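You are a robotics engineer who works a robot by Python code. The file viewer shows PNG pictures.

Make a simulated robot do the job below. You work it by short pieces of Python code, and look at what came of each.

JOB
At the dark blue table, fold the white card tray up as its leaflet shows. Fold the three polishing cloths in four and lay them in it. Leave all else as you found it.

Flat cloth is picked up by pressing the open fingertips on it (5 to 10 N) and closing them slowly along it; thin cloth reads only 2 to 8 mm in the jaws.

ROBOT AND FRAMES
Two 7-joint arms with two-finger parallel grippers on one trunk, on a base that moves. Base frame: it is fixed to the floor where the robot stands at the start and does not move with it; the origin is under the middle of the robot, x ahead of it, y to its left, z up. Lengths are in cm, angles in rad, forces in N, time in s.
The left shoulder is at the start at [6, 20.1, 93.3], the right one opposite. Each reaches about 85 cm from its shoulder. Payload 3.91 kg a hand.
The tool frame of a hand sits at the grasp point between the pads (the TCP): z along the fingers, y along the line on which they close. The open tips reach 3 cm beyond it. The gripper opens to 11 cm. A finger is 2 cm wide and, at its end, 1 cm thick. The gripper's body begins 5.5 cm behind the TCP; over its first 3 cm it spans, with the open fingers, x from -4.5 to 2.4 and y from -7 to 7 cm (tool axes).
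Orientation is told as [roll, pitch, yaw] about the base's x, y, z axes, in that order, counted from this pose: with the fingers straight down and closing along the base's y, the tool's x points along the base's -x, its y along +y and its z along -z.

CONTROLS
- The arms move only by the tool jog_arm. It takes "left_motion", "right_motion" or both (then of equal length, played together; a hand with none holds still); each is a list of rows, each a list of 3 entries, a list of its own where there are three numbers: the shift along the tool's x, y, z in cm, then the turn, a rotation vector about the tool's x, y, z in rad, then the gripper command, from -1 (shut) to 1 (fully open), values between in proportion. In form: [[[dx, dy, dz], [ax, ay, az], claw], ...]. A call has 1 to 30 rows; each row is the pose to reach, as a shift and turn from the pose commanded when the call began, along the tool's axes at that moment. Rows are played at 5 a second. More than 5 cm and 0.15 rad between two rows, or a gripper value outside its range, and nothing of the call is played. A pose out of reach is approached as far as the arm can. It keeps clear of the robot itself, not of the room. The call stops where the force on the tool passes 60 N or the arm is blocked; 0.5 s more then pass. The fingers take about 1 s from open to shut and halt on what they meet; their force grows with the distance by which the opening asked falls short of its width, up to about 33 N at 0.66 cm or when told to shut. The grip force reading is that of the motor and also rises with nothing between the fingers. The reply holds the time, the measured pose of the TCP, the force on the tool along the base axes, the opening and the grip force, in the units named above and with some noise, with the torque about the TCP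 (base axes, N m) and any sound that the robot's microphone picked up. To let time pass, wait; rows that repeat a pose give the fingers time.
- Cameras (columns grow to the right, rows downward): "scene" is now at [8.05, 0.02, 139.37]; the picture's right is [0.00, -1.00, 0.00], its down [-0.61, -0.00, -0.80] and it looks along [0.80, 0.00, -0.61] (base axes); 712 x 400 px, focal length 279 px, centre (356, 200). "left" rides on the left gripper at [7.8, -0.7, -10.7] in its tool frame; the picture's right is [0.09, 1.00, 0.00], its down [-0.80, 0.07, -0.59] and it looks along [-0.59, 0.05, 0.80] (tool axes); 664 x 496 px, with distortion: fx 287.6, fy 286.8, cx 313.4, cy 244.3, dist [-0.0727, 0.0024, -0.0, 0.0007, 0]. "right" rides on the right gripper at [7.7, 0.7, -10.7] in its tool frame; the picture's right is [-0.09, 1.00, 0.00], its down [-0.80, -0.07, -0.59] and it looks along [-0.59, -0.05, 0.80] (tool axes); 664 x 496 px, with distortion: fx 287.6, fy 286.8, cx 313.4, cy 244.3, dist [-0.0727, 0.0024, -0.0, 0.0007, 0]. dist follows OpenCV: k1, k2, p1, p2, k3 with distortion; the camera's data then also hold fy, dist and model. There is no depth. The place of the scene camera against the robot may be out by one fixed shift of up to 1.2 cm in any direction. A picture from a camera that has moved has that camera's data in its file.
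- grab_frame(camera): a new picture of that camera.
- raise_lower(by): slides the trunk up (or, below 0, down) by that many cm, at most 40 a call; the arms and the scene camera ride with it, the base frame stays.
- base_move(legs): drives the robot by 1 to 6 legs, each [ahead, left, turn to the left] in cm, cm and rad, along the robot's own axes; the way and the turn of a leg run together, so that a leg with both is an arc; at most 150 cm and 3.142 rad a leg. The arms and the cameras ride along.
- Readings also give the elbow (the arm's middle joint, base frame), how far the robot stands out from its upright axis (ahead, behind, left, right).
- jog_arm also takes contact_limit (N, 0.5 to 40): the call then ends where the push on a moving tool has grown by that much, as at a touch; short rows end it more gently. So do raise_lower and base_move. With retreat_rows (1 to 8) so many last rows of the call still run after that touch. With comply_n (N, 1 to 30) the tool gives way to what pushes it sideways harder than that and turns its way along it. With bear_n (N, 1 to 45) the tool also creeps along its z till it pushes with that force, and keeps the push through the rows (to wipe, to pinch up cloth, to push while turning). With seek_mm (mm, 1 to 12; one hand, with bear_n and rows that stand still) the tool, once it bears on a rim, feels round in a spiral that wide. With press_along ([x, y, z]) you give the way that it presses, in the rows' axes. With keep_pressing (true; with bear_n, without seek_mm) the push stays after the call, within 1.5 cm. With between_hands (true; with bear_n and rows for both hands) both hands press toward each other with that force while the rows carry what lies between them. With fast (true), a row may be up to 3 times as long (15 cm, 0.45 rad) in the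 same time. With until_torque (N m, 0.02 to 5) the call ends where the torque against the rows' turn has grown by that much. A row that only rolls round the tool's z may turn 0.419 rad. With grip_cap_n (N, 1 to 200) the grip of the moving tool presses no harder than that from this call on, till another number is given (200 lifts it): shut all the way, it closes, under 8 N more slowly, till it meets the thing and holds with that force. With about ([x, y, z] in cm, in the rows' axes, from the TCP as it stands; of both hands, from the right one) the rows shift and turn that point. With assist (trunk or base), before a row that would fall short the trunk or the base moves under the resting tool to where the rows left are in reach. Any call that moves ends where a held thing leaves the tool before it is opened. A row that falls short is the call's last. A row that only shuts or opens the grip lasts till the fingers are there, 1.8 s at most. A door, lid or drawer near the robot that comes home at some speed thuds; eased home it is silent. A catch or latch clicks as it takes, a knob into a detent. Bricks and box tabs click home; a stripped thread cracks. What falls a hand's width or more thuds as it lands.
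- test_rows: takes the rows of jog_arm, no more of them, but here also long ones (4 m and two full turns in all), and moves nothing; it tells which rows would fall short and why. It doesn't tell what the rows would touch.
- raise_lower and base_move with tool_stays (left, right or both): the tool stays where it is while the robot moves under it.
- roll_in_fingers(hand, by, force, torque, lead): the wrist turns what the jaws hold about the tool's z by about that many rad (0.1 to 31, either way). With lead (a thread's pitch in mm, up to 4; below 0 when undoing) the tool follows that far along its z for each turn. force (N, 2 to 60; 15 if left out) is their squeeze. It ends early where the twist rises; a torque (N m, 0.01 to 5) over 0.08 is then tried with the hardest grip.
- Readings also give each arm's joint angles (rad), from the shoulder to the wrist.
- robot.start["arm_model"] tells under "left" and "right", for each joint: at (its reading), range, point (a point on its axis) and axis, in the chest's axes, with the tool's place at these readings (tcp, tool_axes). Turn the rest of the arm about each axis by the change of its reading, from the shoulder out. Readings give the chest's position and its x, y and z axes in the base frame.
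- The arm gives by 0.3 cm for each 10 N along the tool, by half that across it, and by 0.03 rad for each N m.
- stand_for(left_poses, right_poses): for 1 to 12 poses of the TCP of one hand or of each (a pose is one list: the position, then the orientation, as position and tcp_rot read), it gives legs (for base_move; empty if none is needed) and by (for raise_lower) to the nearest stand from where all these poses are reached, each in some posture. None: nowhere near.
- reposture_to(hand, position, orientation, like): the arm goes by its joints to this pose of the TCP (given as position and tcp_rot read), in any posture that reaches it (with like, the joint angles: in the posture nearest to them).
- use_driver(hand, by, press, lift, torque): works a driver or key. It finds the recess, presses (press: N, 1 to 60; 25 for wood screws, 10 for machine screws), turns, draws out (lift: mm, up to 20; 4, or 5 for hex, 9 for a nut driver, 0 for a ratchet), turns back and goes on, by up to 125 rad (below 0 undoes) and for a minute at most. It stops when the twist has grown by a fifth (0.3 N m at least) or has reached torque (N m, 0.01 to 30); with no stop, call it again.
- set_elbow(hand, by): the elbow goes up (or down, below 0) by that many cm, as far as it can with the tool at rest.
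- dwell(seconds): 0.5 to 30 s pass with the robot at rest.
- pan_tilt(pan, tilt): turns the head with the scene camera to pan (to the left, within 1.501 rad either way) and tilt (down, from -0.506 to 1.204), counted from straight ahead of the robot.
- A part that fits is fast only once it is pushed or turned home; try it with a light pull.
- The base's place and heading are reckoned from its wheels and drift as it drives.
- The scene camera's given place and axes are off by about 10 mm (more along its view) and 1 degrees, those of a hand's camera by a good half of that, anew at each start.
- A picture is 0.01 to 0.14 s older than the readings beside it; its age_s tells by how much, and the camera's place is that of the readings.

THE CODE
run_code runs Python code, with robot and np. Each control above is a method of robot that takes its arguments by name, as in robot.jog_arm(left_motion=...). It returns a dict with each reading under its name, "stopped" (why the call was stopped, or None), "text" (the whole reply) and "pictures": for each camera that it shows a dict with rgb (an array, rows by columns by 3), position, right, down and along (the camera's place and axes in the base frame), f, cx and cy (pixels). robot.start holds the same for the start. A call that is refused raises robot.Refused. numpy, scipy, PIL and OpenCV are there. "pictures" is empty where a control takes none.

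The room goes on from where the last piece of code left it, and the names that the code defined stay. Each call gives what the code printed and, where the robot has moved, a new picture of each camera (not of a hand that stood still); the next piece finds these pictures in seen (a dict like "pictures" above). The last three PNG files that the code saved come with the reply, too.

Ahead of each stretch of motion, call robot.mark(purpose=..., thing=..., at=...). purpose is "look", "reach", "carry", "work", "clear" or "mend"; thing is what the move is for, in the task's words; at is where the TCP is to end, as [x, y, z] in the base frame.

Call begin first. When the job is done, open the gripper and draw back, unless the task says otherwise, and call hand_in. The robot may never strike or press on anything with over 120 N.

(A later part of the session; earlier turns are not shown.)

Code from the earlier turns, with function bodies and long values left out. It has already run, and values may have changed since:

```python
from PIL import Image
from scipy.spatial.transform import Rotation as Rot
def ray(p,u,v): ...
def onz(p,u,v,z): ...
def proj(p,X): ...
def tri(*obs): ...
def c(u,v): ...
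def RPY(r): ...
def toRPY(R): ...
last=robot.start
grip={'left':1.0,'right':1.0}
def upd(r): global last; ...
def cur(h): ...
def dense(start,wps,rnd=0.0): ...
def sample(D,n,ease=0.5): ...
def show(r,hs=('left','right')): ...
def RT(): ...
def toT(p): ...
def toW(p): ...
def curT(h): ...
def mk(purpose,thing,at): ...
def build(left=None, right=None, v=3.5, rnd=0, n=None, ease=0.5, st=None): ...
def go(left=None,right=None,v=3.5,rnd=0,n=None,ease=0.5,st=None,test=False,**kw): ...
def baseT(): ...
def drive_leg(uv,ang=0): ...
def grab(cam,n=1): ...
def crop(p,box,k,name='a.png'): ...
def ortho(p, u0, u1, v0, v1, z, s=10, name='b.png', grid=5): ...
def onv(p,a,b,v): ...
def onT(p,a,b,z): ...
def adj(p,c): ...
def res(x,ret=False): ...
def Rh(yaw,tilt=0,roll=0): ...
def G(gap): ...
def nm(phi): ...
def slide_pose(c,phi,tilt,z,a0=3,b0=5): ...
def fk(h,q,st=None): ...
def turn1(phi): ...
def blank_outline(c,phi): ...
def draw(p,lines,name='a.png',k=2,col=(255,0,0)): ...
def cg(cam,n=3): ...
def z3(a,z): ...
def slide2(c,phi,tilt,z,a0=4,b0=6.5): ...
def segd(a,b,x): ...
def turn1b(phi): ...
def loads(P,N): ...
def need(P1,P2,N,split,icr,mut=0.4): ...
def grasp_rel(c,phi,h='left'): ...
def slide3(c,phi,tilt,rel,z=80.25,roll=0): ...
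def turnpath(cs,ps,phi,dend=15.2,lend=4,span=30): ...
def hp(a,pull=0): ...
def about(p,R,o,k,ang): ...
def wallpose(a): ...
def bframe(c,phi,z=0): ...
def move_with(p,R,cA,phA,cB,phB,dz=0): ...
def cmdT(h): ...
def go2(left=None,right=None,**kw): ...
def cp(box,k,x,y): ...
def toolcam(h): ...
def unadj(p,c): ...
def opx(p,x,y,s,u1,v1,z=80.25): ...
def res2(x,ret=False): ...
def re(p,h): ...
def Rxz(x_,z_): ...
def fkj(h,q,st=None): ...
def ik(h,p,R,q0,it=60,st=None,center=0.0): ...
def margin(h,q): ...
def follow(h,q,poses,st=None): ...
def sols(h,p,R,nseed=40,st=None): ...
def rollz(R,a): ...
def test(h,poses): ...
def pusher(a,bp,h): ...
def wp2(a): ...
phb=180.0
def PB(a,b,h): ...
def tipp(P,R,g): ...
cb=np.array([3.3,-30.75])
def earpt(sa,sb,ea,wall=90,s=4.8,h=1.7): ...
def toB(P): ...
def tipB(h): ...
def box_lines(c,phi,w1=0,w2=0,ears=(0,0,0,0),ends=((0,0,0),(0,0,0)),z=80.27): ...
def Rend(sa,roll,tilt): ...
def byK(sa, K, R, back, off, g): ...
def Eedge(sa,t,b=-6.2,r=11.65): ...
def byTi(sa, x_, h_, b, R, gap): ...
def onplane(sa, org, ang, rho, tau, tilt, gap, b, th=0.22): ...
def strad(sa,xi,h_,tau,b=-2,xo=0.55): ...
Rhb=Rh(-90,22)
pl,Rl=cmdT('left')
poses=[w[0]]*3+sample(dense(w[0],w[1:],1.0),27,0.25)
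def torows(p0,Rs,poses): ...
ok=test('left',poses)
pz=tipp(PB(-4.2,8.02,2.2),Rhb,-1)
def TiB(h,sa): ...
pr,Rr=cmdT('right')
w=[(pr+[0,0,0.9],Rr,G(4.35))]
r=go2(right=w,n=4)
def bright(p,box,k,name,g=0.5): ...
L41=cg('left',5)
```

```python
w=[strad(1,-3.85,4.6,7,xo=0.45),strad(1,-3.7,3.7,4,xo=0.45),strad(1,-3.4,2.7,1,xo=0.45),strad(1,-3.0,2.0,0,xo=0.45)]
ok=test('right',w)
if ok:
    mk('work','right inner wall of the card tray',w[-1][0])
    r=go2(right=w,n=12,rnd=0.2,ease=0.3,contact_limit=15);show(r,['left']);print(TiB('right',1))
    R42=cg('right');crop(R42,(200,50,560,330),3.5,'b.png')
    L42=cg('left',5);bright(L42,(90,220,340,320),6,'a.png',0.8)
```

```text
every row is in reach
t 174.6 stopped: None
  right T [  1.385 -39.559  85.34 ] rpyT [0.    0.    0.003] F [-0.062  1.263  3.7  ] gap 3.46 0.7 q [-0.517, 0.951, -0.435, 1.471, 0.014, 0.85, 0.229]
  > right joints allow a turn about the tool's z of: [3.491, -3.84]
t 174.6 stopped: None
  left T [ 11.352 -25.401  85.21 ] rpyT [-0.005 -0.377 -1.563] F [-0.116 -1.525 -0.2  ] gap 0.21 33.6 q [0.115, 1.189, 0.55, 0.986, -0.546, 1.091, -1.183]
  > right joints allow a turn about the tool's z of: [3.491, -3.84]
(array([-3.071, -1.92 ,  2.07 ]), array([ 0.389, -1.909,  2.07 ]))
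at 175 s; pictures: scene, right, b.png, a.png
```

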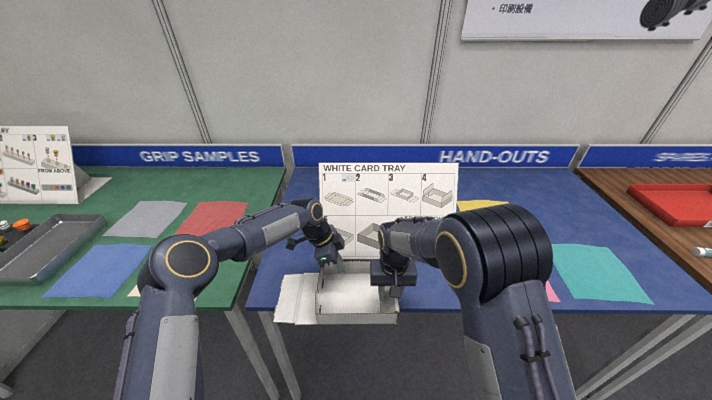

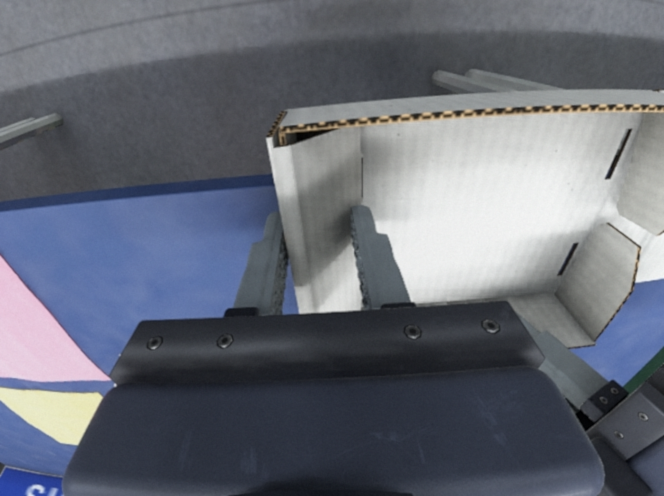

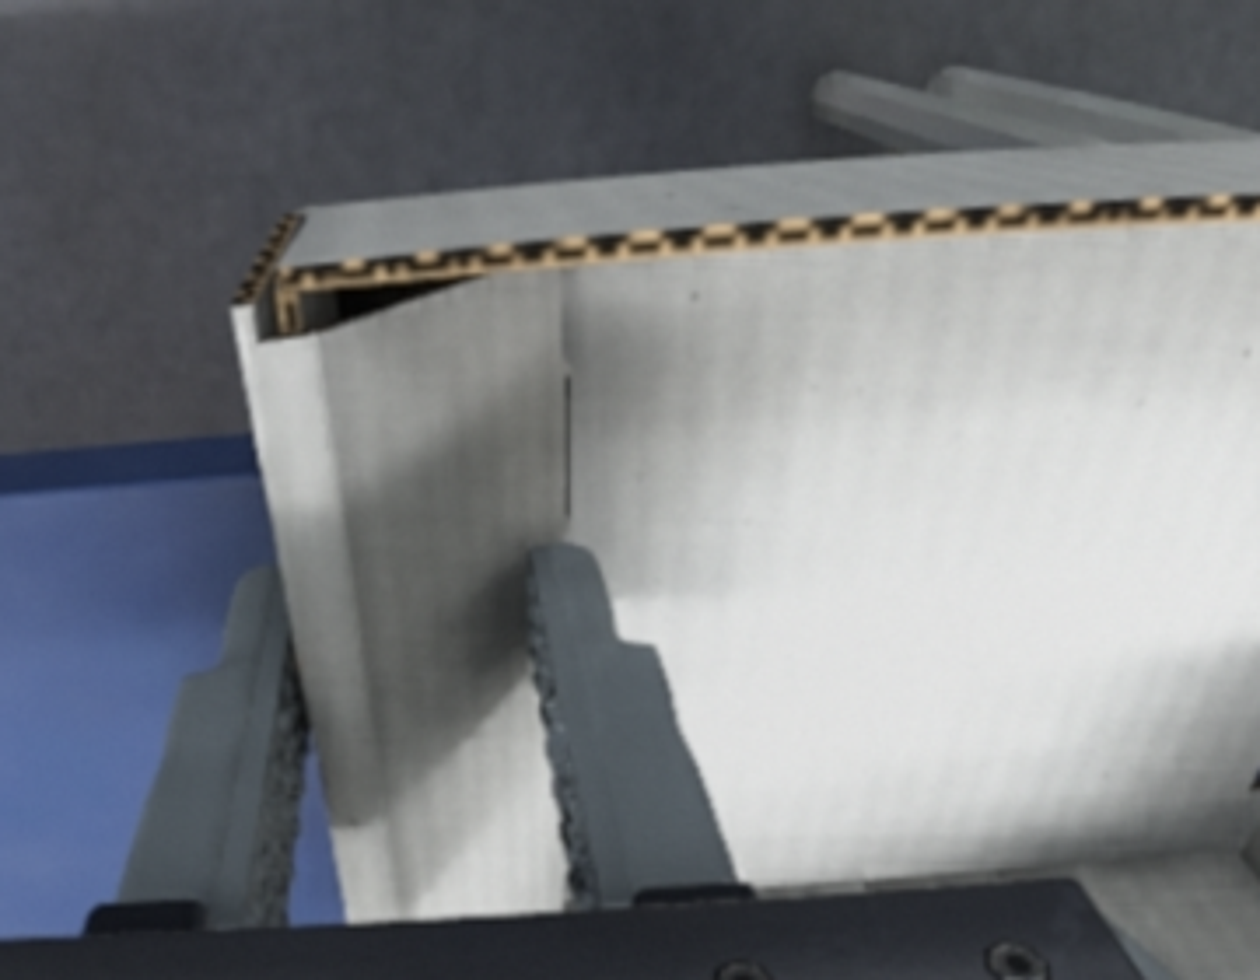

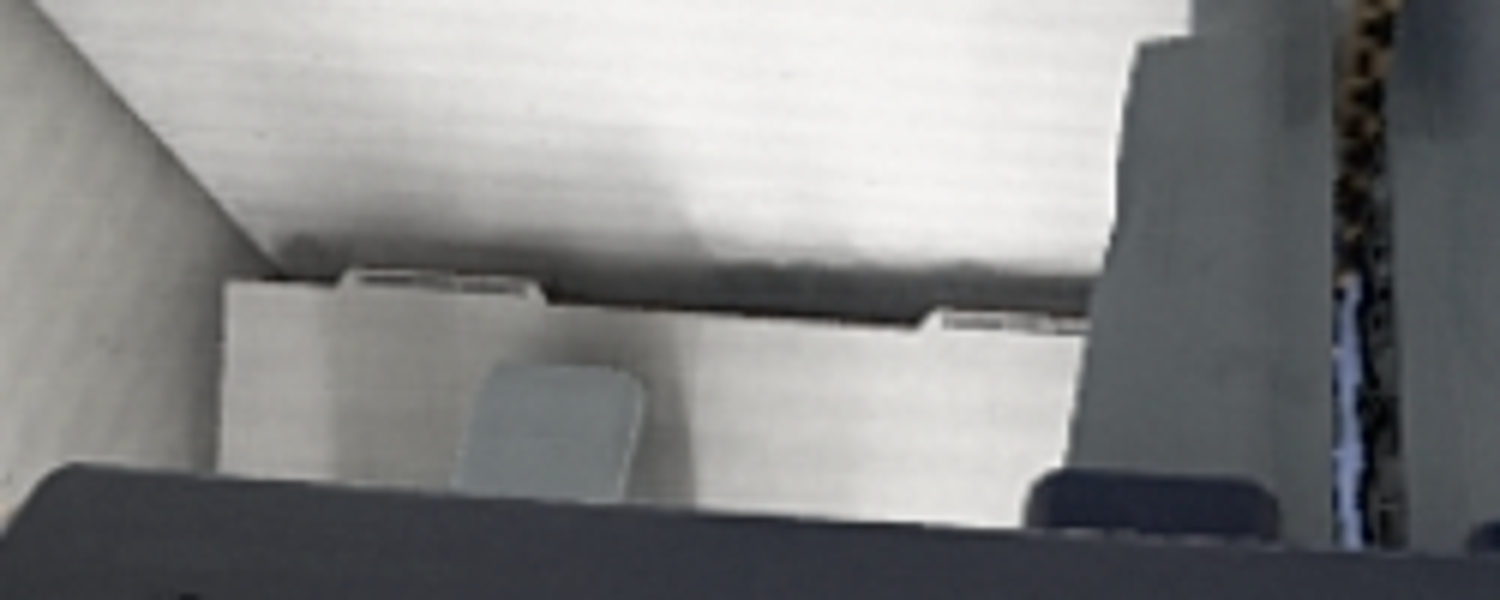

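```python
poses=[strad(1,xi,h_,0,xo=0.35) for xi,h_ in((-2.65,1.9),(-2.3,1.75),(-1.95,1.6),(-1.6,1.5),(-1.25,1.45),(-0.9,1.4),(-0.9,1.4),(-0.9,1.4))]
mk('work','right inner wall of the card tray',poses[-1][0])
r=upd(robot.jog_arm(right_motion=torows(*cmdT('right'),poses),contact_limit=15,grip_cap_n=20));grip['right']=poses[-1][2];show(r);print(TiB('right',1))
R43=cg('right');crop(R43,(200,50,560,330),3.5,'b.png')
L43=cg('left',5);bright(L43,(90,220,340,320),6,'a.png',0.8)
```

```text
t 176.3 stopped: None
  left T [ 11.314 -25.463  85.2  ] rpyT [-0.003 -0.377 -1.563] F [-0.077 -3.613  0.2  ] gap 0.21 33.0 q [0.113, 1.19, 0.548, 0.984, -0.546, 1.091, -1.183]
  right T [  1.301 -40.158  85.11 ] rpyT [0.019 0.    0.003] F [-0.289  7.869 10.8  ] gap 1.93 18.0 q [-0.49, 0.941, -0.422, 1.485, 0.021, 0.833, 0.204]
  > right joints allow a turn about the tool's z of: [3.491, -3.84]
(array([-1.764, -2.002,  1.859]), array([ 0.166, -1.997,  1.822]))
at 176 s; pictures: scene, right, b.png, a.png
```

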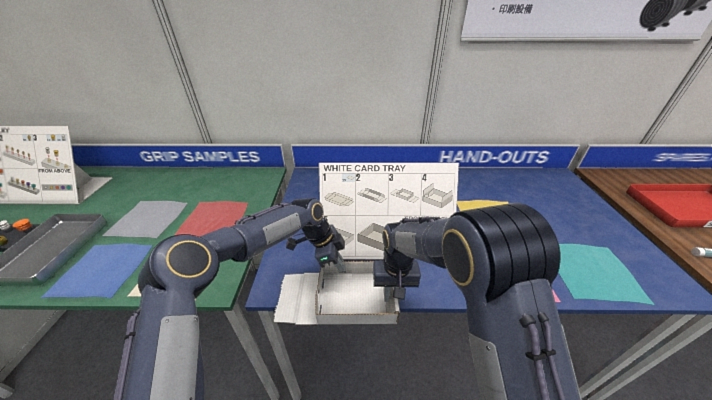

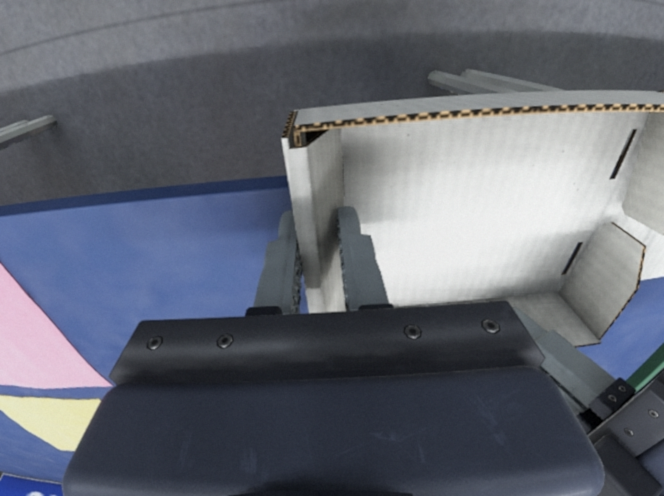

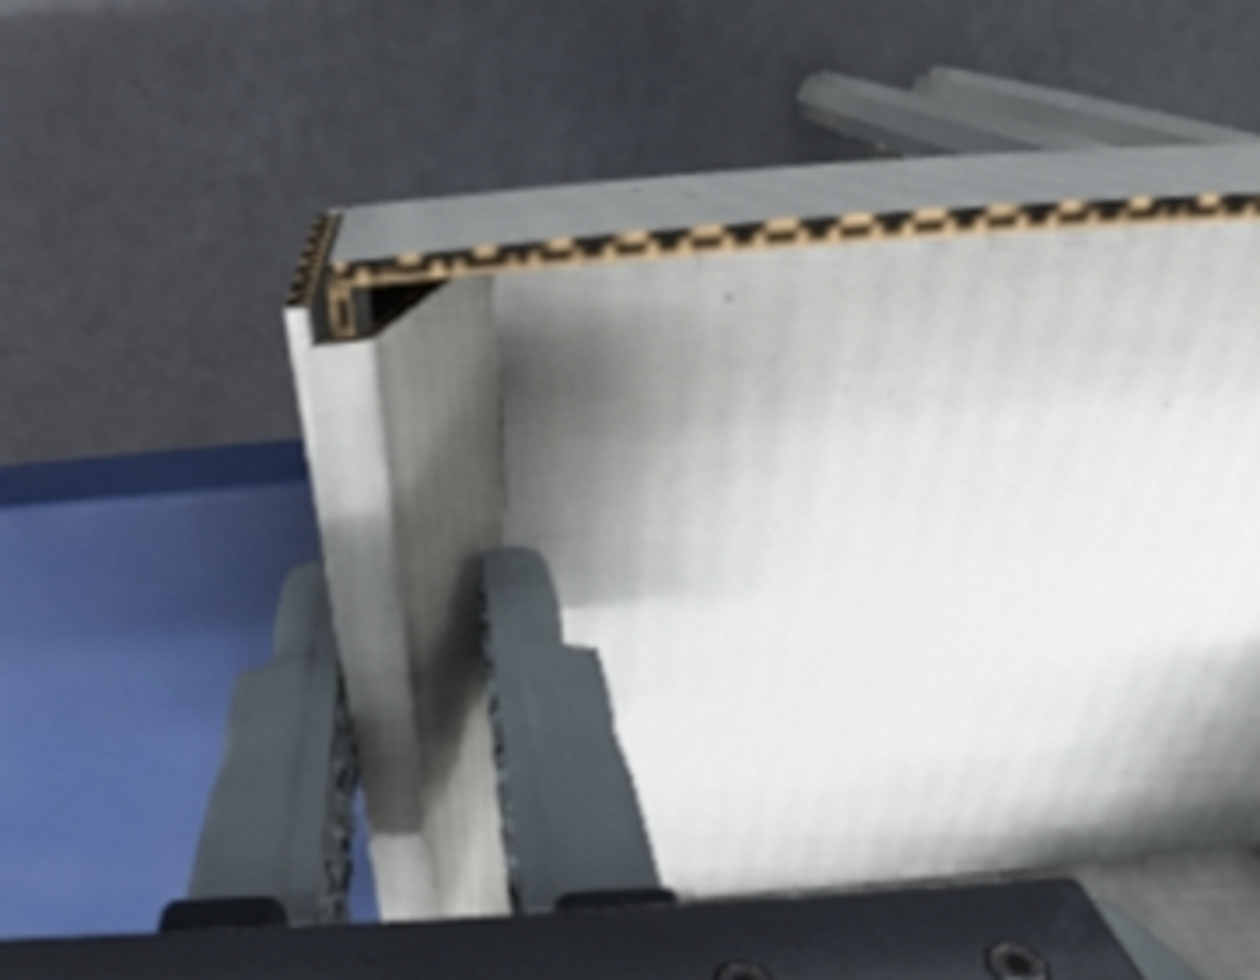

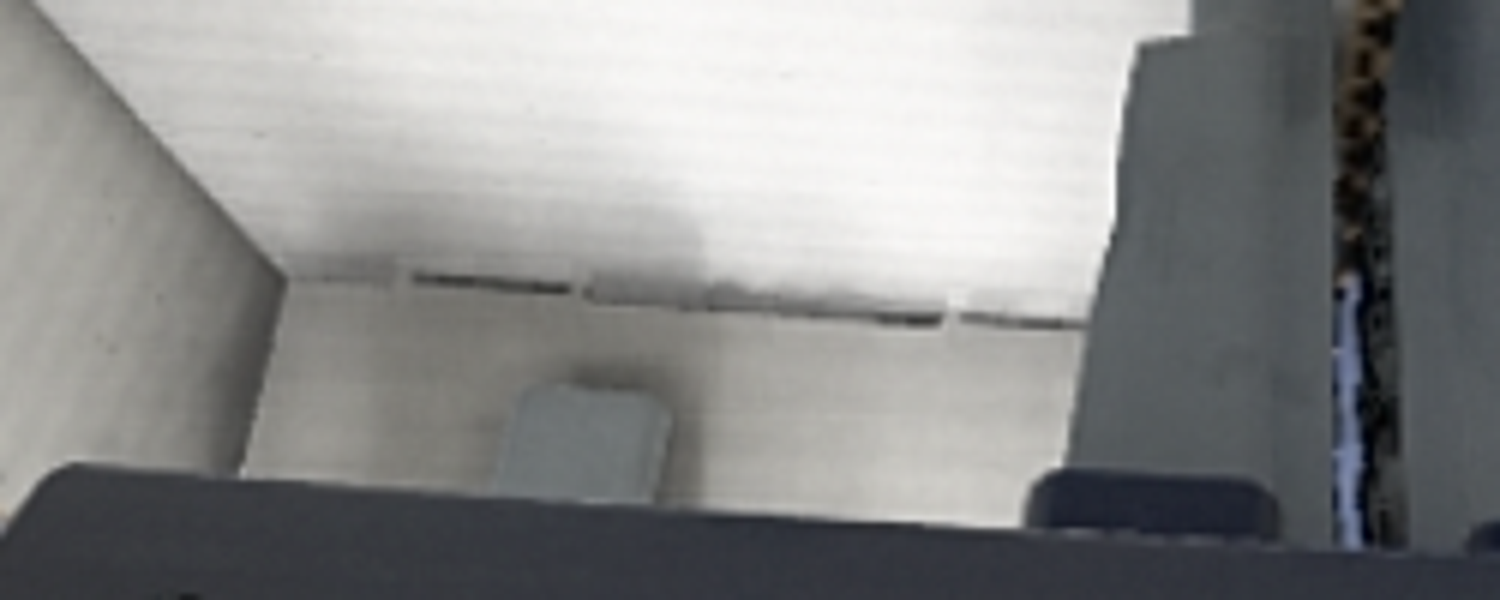

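```python
pr,Rr=cmdT('right');g=G(1.15)
poses=[(pr+[0,0,0.25],Rr,grip['right']),(pr+[0,0,0.5],Rr,grip['right']),(pr+[0,-0.05,0.6],Rr,g),(pr+[0,-0.1,0.6],Rr,g),(pr+[0,-0.1,0.6],Rr,g),(pr+[0,-0.1,0.6],Rr,g)]
mk('work','right inner wall of the card tray',poses[-1][0])
r=upd(robot.jog_arm(right_motion=torows(pr,Rr,poses),grip_cap_n=30));grip['right']=g;show(r);print(TiB('right',1))
R44=cg('right');crop(R44,(200,50,560,330),3.5,'b.png')
L44=cg('left',5);bright(L44,(90,220,340,320),6,'a.png',0.8)
```

```text
t 177.6 stopped: None
  left T [ 11.303 -25.647  85.27 ] rpyT [-0.007 -0.389 -1.565] F [-1.086 -4.992  0.9  ] gap 0.21 33.1 q [0.119, 1.189, 0.555, 0.986, -0.539, 1.089, -1.189]
  right T [  1.249 -40.455  85.35 ] rpyT [0.019 0.    0.001] F [1.949 5.477 1.   ] gap 1.68 26.6 q [-0.492, 0.93, -0.426, 1.492, 0.017, 0.834, 0.204]
  > right joints allow a turn about the tool's z of: [3.491, -3.84]
(array([-1.342, -2.052,  2.097]), array([ 0.338, -2.05 ,  2.065]))
at 178 s; pictures: scene, right, b.png, a.png
```

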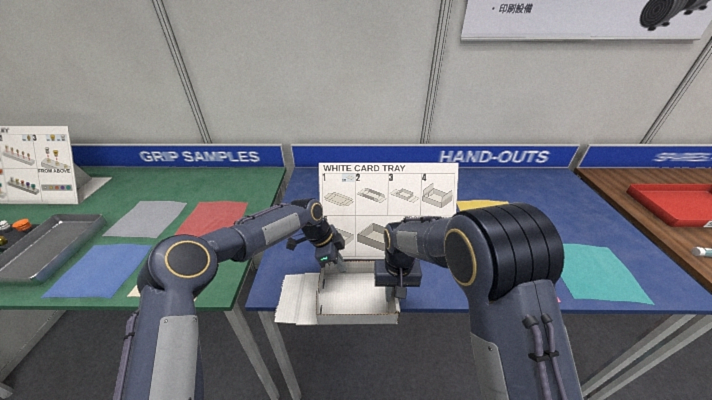

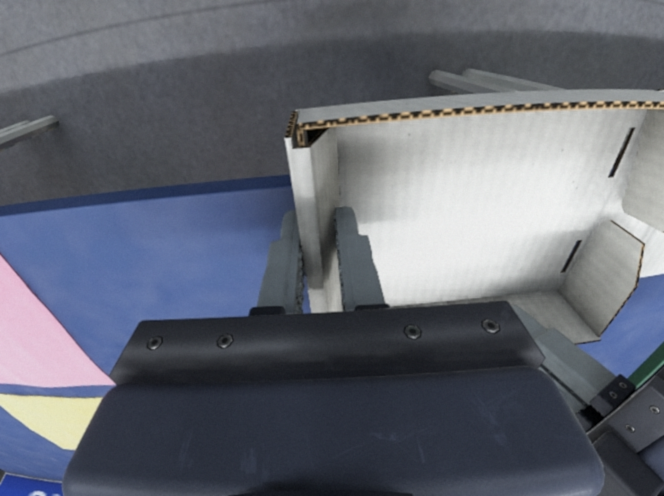

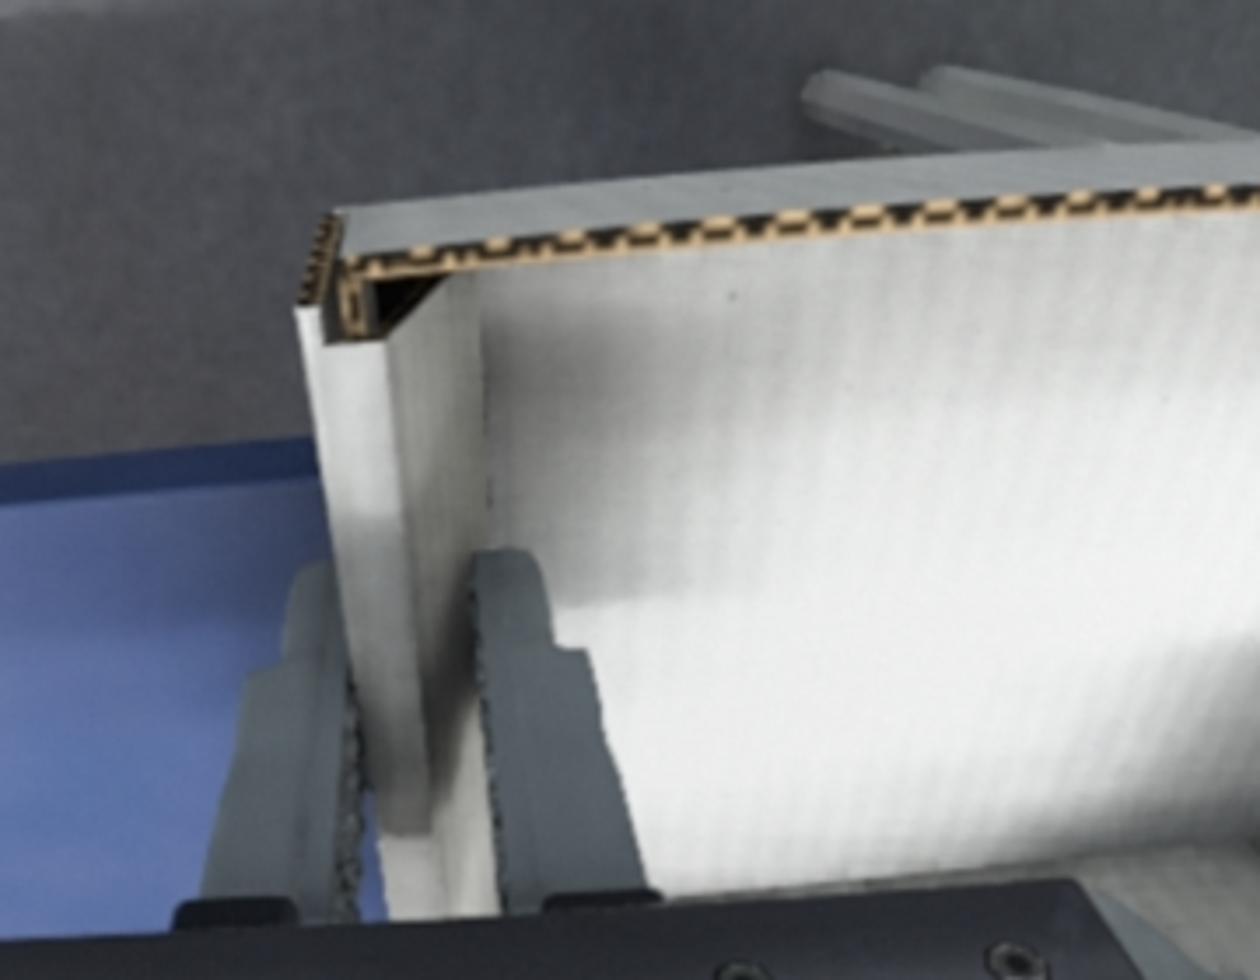

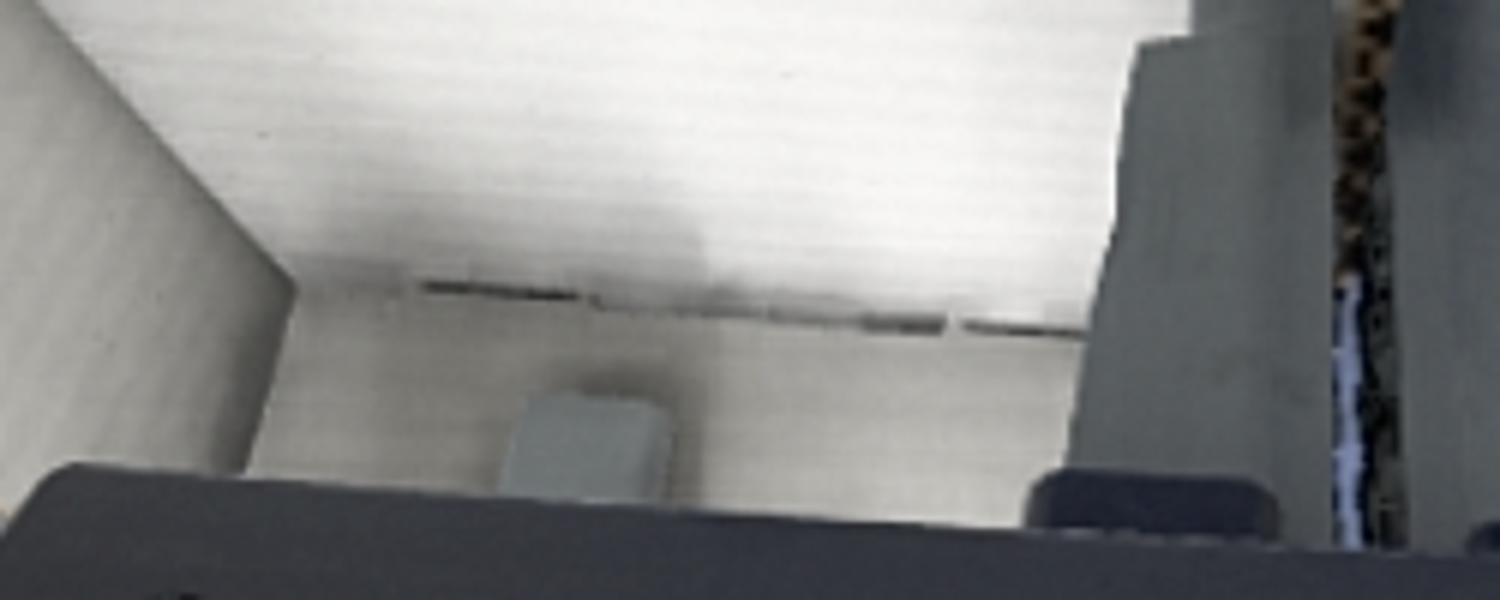

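```python
poses=[strad(1,-1.9,2.1,0,xo=0.45),strad(1,-2.4,2.1,0,xo=0.5),strad(1,-2.5,2.0,0,xo=0.5),strad(1,-2.55,1.45,0,xo=0.5),strad(1,-2.55,0.9,0,xo=0.5),strad(1,-2.55,0.9,0,xo=0.5)]
mk('work','right inner wall of the card tray',poses[-1][0])
r=upd(robot.jog_arm(right_motion=torows(*cmdT('right'),poses),grip_cap_n=200));grip['right']=poses[-1][2];show(r);print(TiB('right',1))
L45=cg('left',5);bright(L45,(90,220,340,320),6,'b.png',0.8)
poses=[strad(1,xi,h_,0,xo=0.3) for xi,h_ in((-2.3,1.0),(-1.9,1.05),(-1.5,1.1),(-1.1,1.15),(-0.8,1.2))]
poses+=[(poses[-1][0],poses[-1][1],-1)]
r=upd(robot.jog_arm(right_motion=torows(*cmdT('right'),poses)));grip['right']=-1;show(r);print(TiB('right',1))
L46=cg('left',5);bright(L46,(90,220,340,320),6,'a.png',0.8)
```

```text
t 178.9 stopped: None
  left T [ 11.364 -25.394  85.21 ] rpyT [-0.005 -0.377 -1.561] F [-0.293 -1.787  0.1  ] gap 0.21 32.7 q [0.115, 1.187, 0.55, 0.986, -0.546, 1.091, -1.183]
  right T [  1.319 -40.018  84.11 ] rpyT [-0.026  0.002 -0.004] F [0.008 1.14  1.1  ] gap 3.04 0.8 q [-0.518, 0.977, -0.445, 1.477, 0.002, 0.829, 0.246]
  > right joints allow a turn about the tool's z of: [3.491, -3.84]
(array([-2.324, -1.981,  0.802]), array([ 0.715, -1.993,  0.881]))
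t 180.9 stopped: stopped in row 5 (right hand): the held thing left the tool; the commanded pose is now the measured one
  left T [ 11.342 -25.471  85.25 ] rpyT [-0.009 -0.386 -1.559] F [-0.393 -1.032  0.2  ] gap 0.21 33.2 q [0.119, 1.189, 0.553, 0.986, -0.541, 1.091, -1.185]
  right T [  1.277 -40.65   84.36 ] rpyT [ 0.005 -0.004  0.003] F [ 0.859  1.213 -1.1  ] gap 1.03 1.3 q [-0.489, 0.949, -0.428, 1.496, 0.009, 0.812, 0.209]
  > right joints allow a turn about the tool's z of: [3.491, -3.84]
  > stopped in row 5 (right hand): the held thing left the tool; the commanded pose is now the measured one
(array([-0.78 , -2.012,  1.093]), array([ 0.25 , -2.009,  1.087]))
at 181 s; pictures: scene, right, b.png, a.png
```

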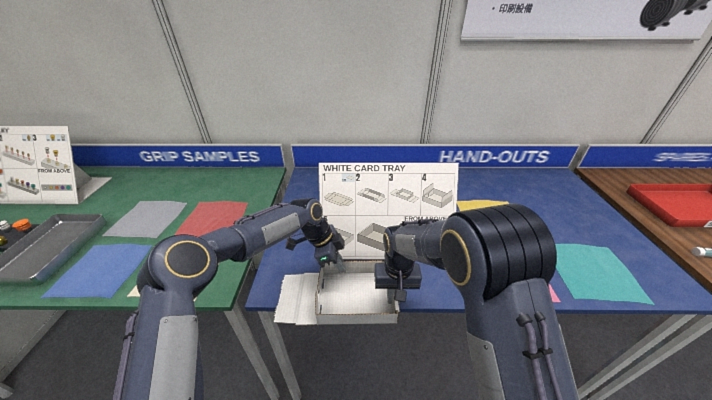

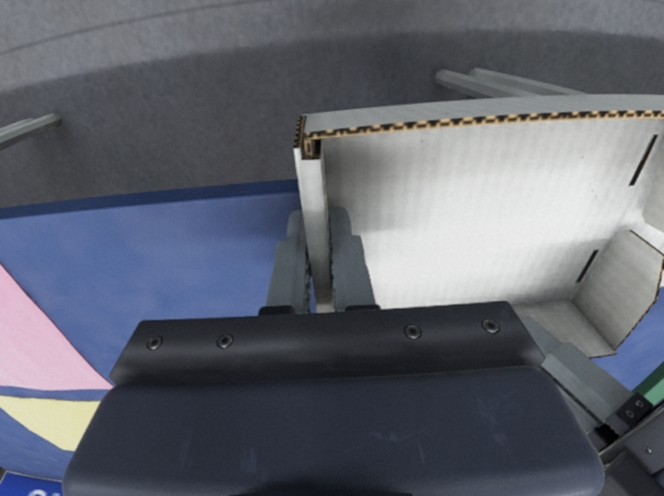

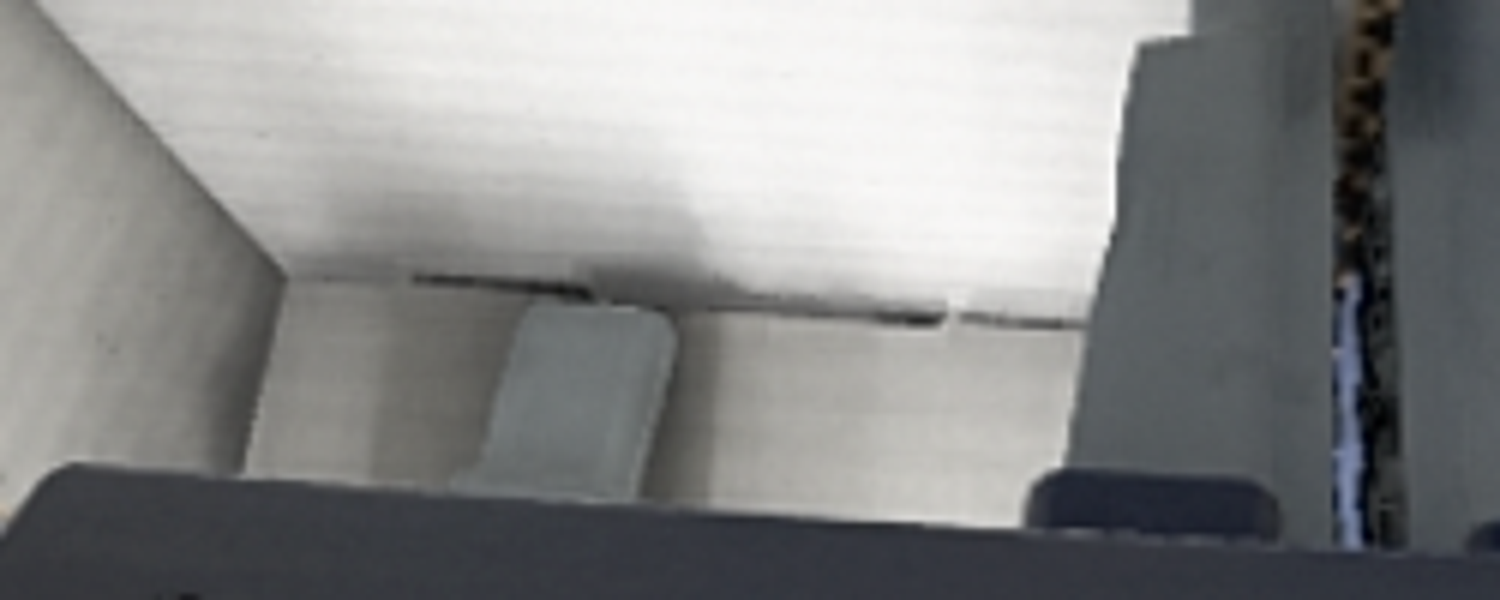

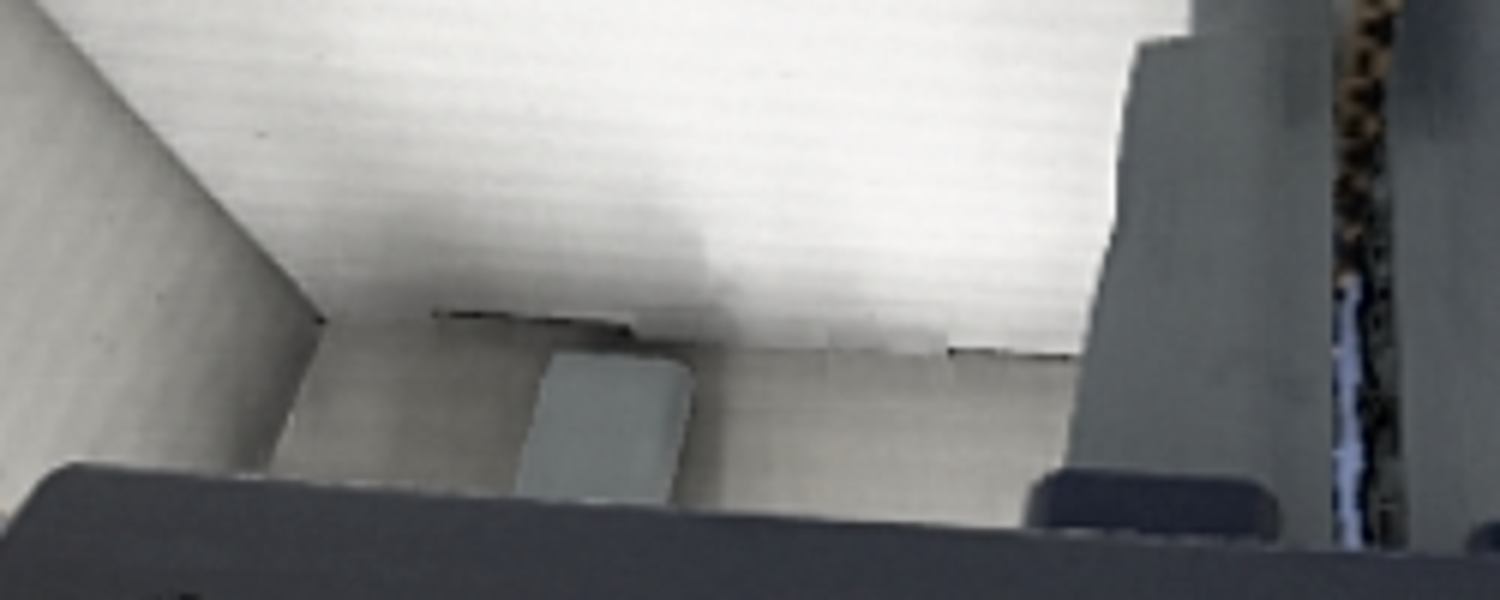

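```python
print(r['text']);print([k_ for k_ in r.keys()])
R46=cg('right');crop(R46,(250,90,410,320),5,'b.png')
```

```text
t: 180.9
left_position: [57.99, -16.67, 85.25]
left_tcp_rot: [-0.009, -0.386, -1.286]
left_wrist_force: [-0.1, -1.1, 0.2]
left_wrist_torque: [-0.14, 0.0, 0.05]
left_finger_gap: 0.21
left_finger_force: 33.2
left_joint angles: [0.119, 1.189, 0.553, 0.986, -0.541, 1.091, -1.185]
left_elbow: [26.9, -2.0, 114.0]
right_position: [52.39, -34.0, 84.36]
right_tcp_rot: [0.005, -0.004, 0.276]
right_wrist_force: [0.5, 1.4, -1.1]
right_wrist_torque: [0.02, 0.06, 0.02]
right_finger_gap: 1.03
right_finger_force: 1.3
right_joint angles: [-0.489, 0.949, -0.428, 1.496, 0.009, 0.812, 0.209]
right_elbow: [31.9, -44.9, 126.3]
right joints allow a turn about the tool's z of: [3.491, -3.84]
trunk travel left (down, up): [-47.8, 11.2]
robot x, y, heading: [-1.56, -38.9, 0.275]
stands out: [69.0, 29.0, 36.0, 30.0]
chest position: [-0.93, -38.88, 103.41]
chest axes: [[0.9623, 0.272, -0.0028], [-0.272, 0.9623, -0.0003], [0.0027, 0.001, 1.0]]
head pan, tilt: [0.0, 0.649]
stopped in row 5 (right hand): the held thing left the tool; the commanded pose is now the measured one
['stopped', 'text', 't', 'left_position', 'left_tcp_rot', 'left_wrist_force', 'left_wrist_torque', 'left_finger_gap', 'left_finger_force', 'left_joint angles', 'left_elbow', 'right_position', 'right_tcp_rot', 'right_wrist_force', 'right_wrist_torque', 'right_finger_gap', 'right_finger_force', 'right_joint angles', 'right_elbow', "right joints allow a turn about the tool's z of", 'trunk travel left (down, up)', 'robot x, y, heading', 'stands out', 'chest position', 'chest axes', 'head pan, tilt', 'stopped in row 5 (right hand)', 'pictures']
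at 181 s; pictures: b.png
```

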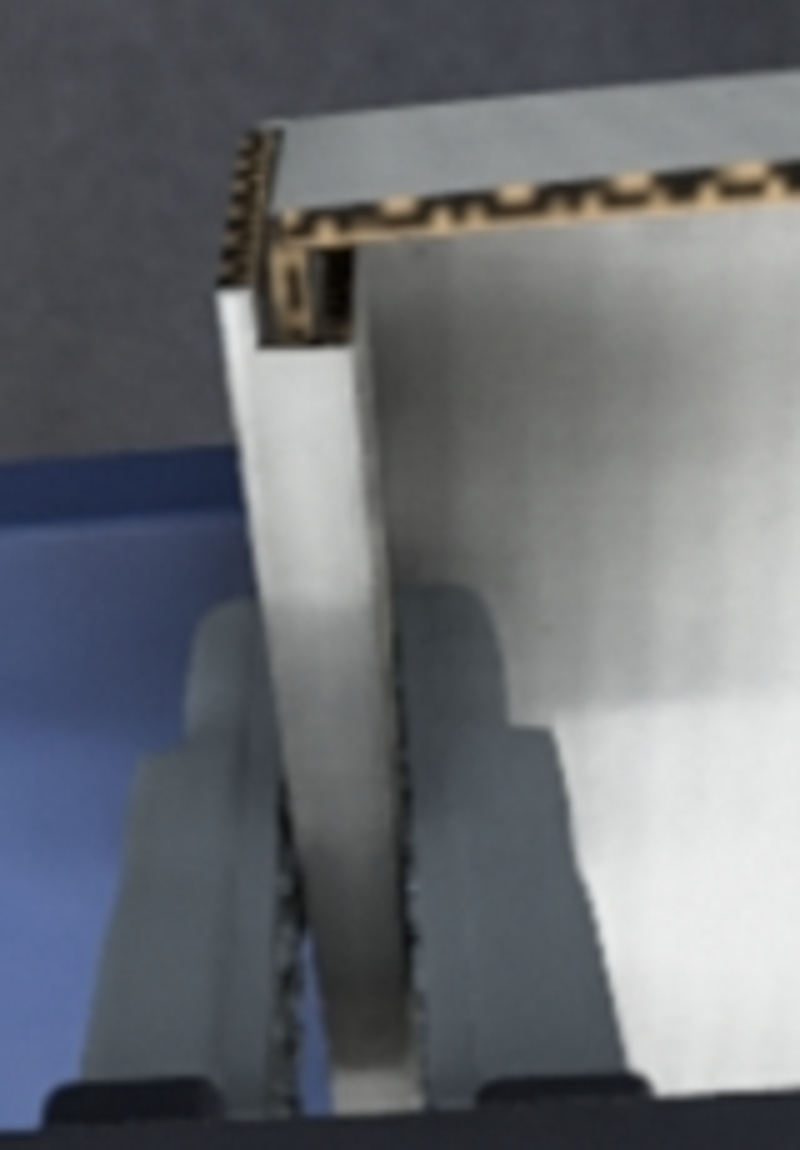

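```python
mk('work','right inner wall of the card tray',curT('right')[0])
r=upd(robot.jog_arm(right_motion=[[[0,0,0],[0,0,0],-1]],grip_cap_n=15));grip['right']=-1;show(r,['right'])
L47=cg('left',5);bright(L47,(90,220,340,320),6,'b.png',0.8)
r=upd(robot.jog_arm(right_motion=[[[0,0,0],[0,0,0],-1]]*5,bear_n=9));show(r);print(TiB('right',1))
L48=cg('left',5);bright(L48,(90,220,340,320),6,'a.png',0.8)
```

```text
t 181.4 stopped: None
  right T [  1.27  -40.637  84.35 ] rpyT [ 0.002 -0.002  0.003] F [ 0.585  0.978 -0.5  ] gap 0.9 15.6 q [-0.492, 0.953, -0.429, 1.494, 0.007, 0.815, 0.211]
  > right joints allow a turn about the tool's z of: [3.491, -3.84]
t 182.8 stopped: None
  left T [ 11.335 -25.459  85.21 ] rpyT [-0.009 -0.377 -1.558] F [ 0.362 -0.932 -0.1  ] gap 0.21 32.6 q [0.113, 1.19, 0.548, 0.981, -0.545, 1.094, -1.18]
  right T [  1.29  -40.643  84.19 ] rpyT [ 0.003 -0.003  0.006] F [-2.203  1.032  8.6  ] gap 0.9 15.7 q [-0.487, 0.956, -0.426, 1.491, 0.009, 0.812, 0.208]
  > right joints allow a turn about the tool's z of: [3.491, -3.84]
(array([-0.716, -2.004,  0.921]), array([ 0.184, -1.999,  0.919]))
at 183 s; pictures: scene, b.png, a.png
```

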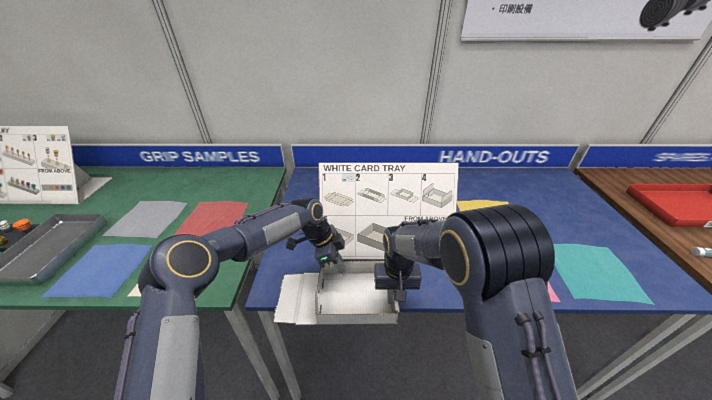

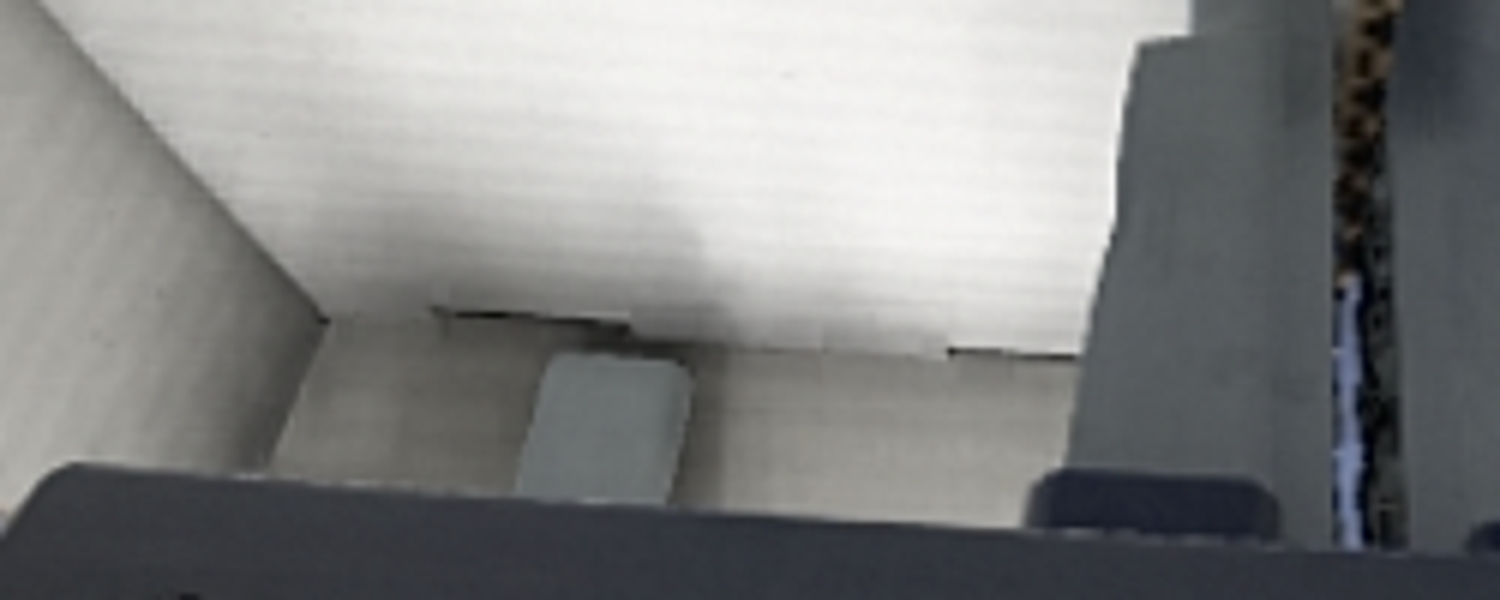

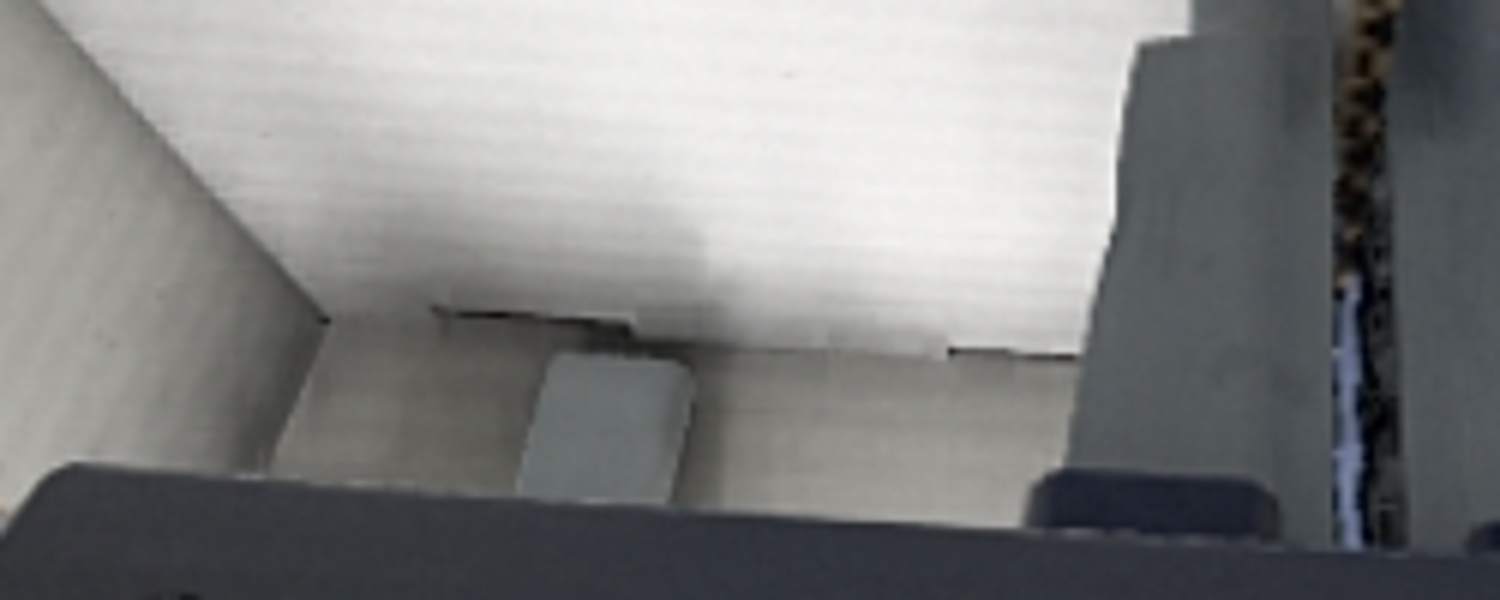

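```python
pr,Rr=cmdT('right');Rv=Rh(0,0,0)
pc=tipp(PB(9.85,0,7.2),Rv,-1)[0]
poses=[(pr+[0,0,0.25],Rr,G(2.8))]*3+sample(dense((pr+[0,0,0.25],Rr,G(2.8)),[(pr+[0,0,5.6],Rv,G(2.8)),(pc+[0,0,0.3],Rv,G(2.4))],0.8),5)
mk('reach','top of the right inner wall of the card tray',pc)
r=upd(robot.jog_arm(right_motion=torows(pr,Rr,poses),grip_cap_n=200));grip['right']=G(2.4);show(r)
L49=cg('left',5);bright(L49,(90,220,340,320),6,'a.png',0.8)
R49=cg('right',5);crop(R49,(240,50,440,320),5,'b.png')
```

```text
t 184.9 stopped: None
  left T [ 11.333 -25.469  85.26 ] rpyT [-0.009 -0.381 -1.559] F [-0.092 -0.701  0.   ] gap 0.21 33.3 q [0.115, 1.189, 0.552, 0.984, -0.543, 1.093, -1.185]
  right T [  3.197 -40.616  90.64 ] rpyT [ 0.004 -0.002 -0.003] F [ 0.262 -0.177 -0.4  ] gap 2.42 0.0 q [-0.513, 0.881, -0.438, 1.377, -0.007, 1.002, 0.22]
  > right joints allow a turn about the tool's z of: [3.316, -3.665]
at 185 s; pictures: scene, right, a.png, b.png
```

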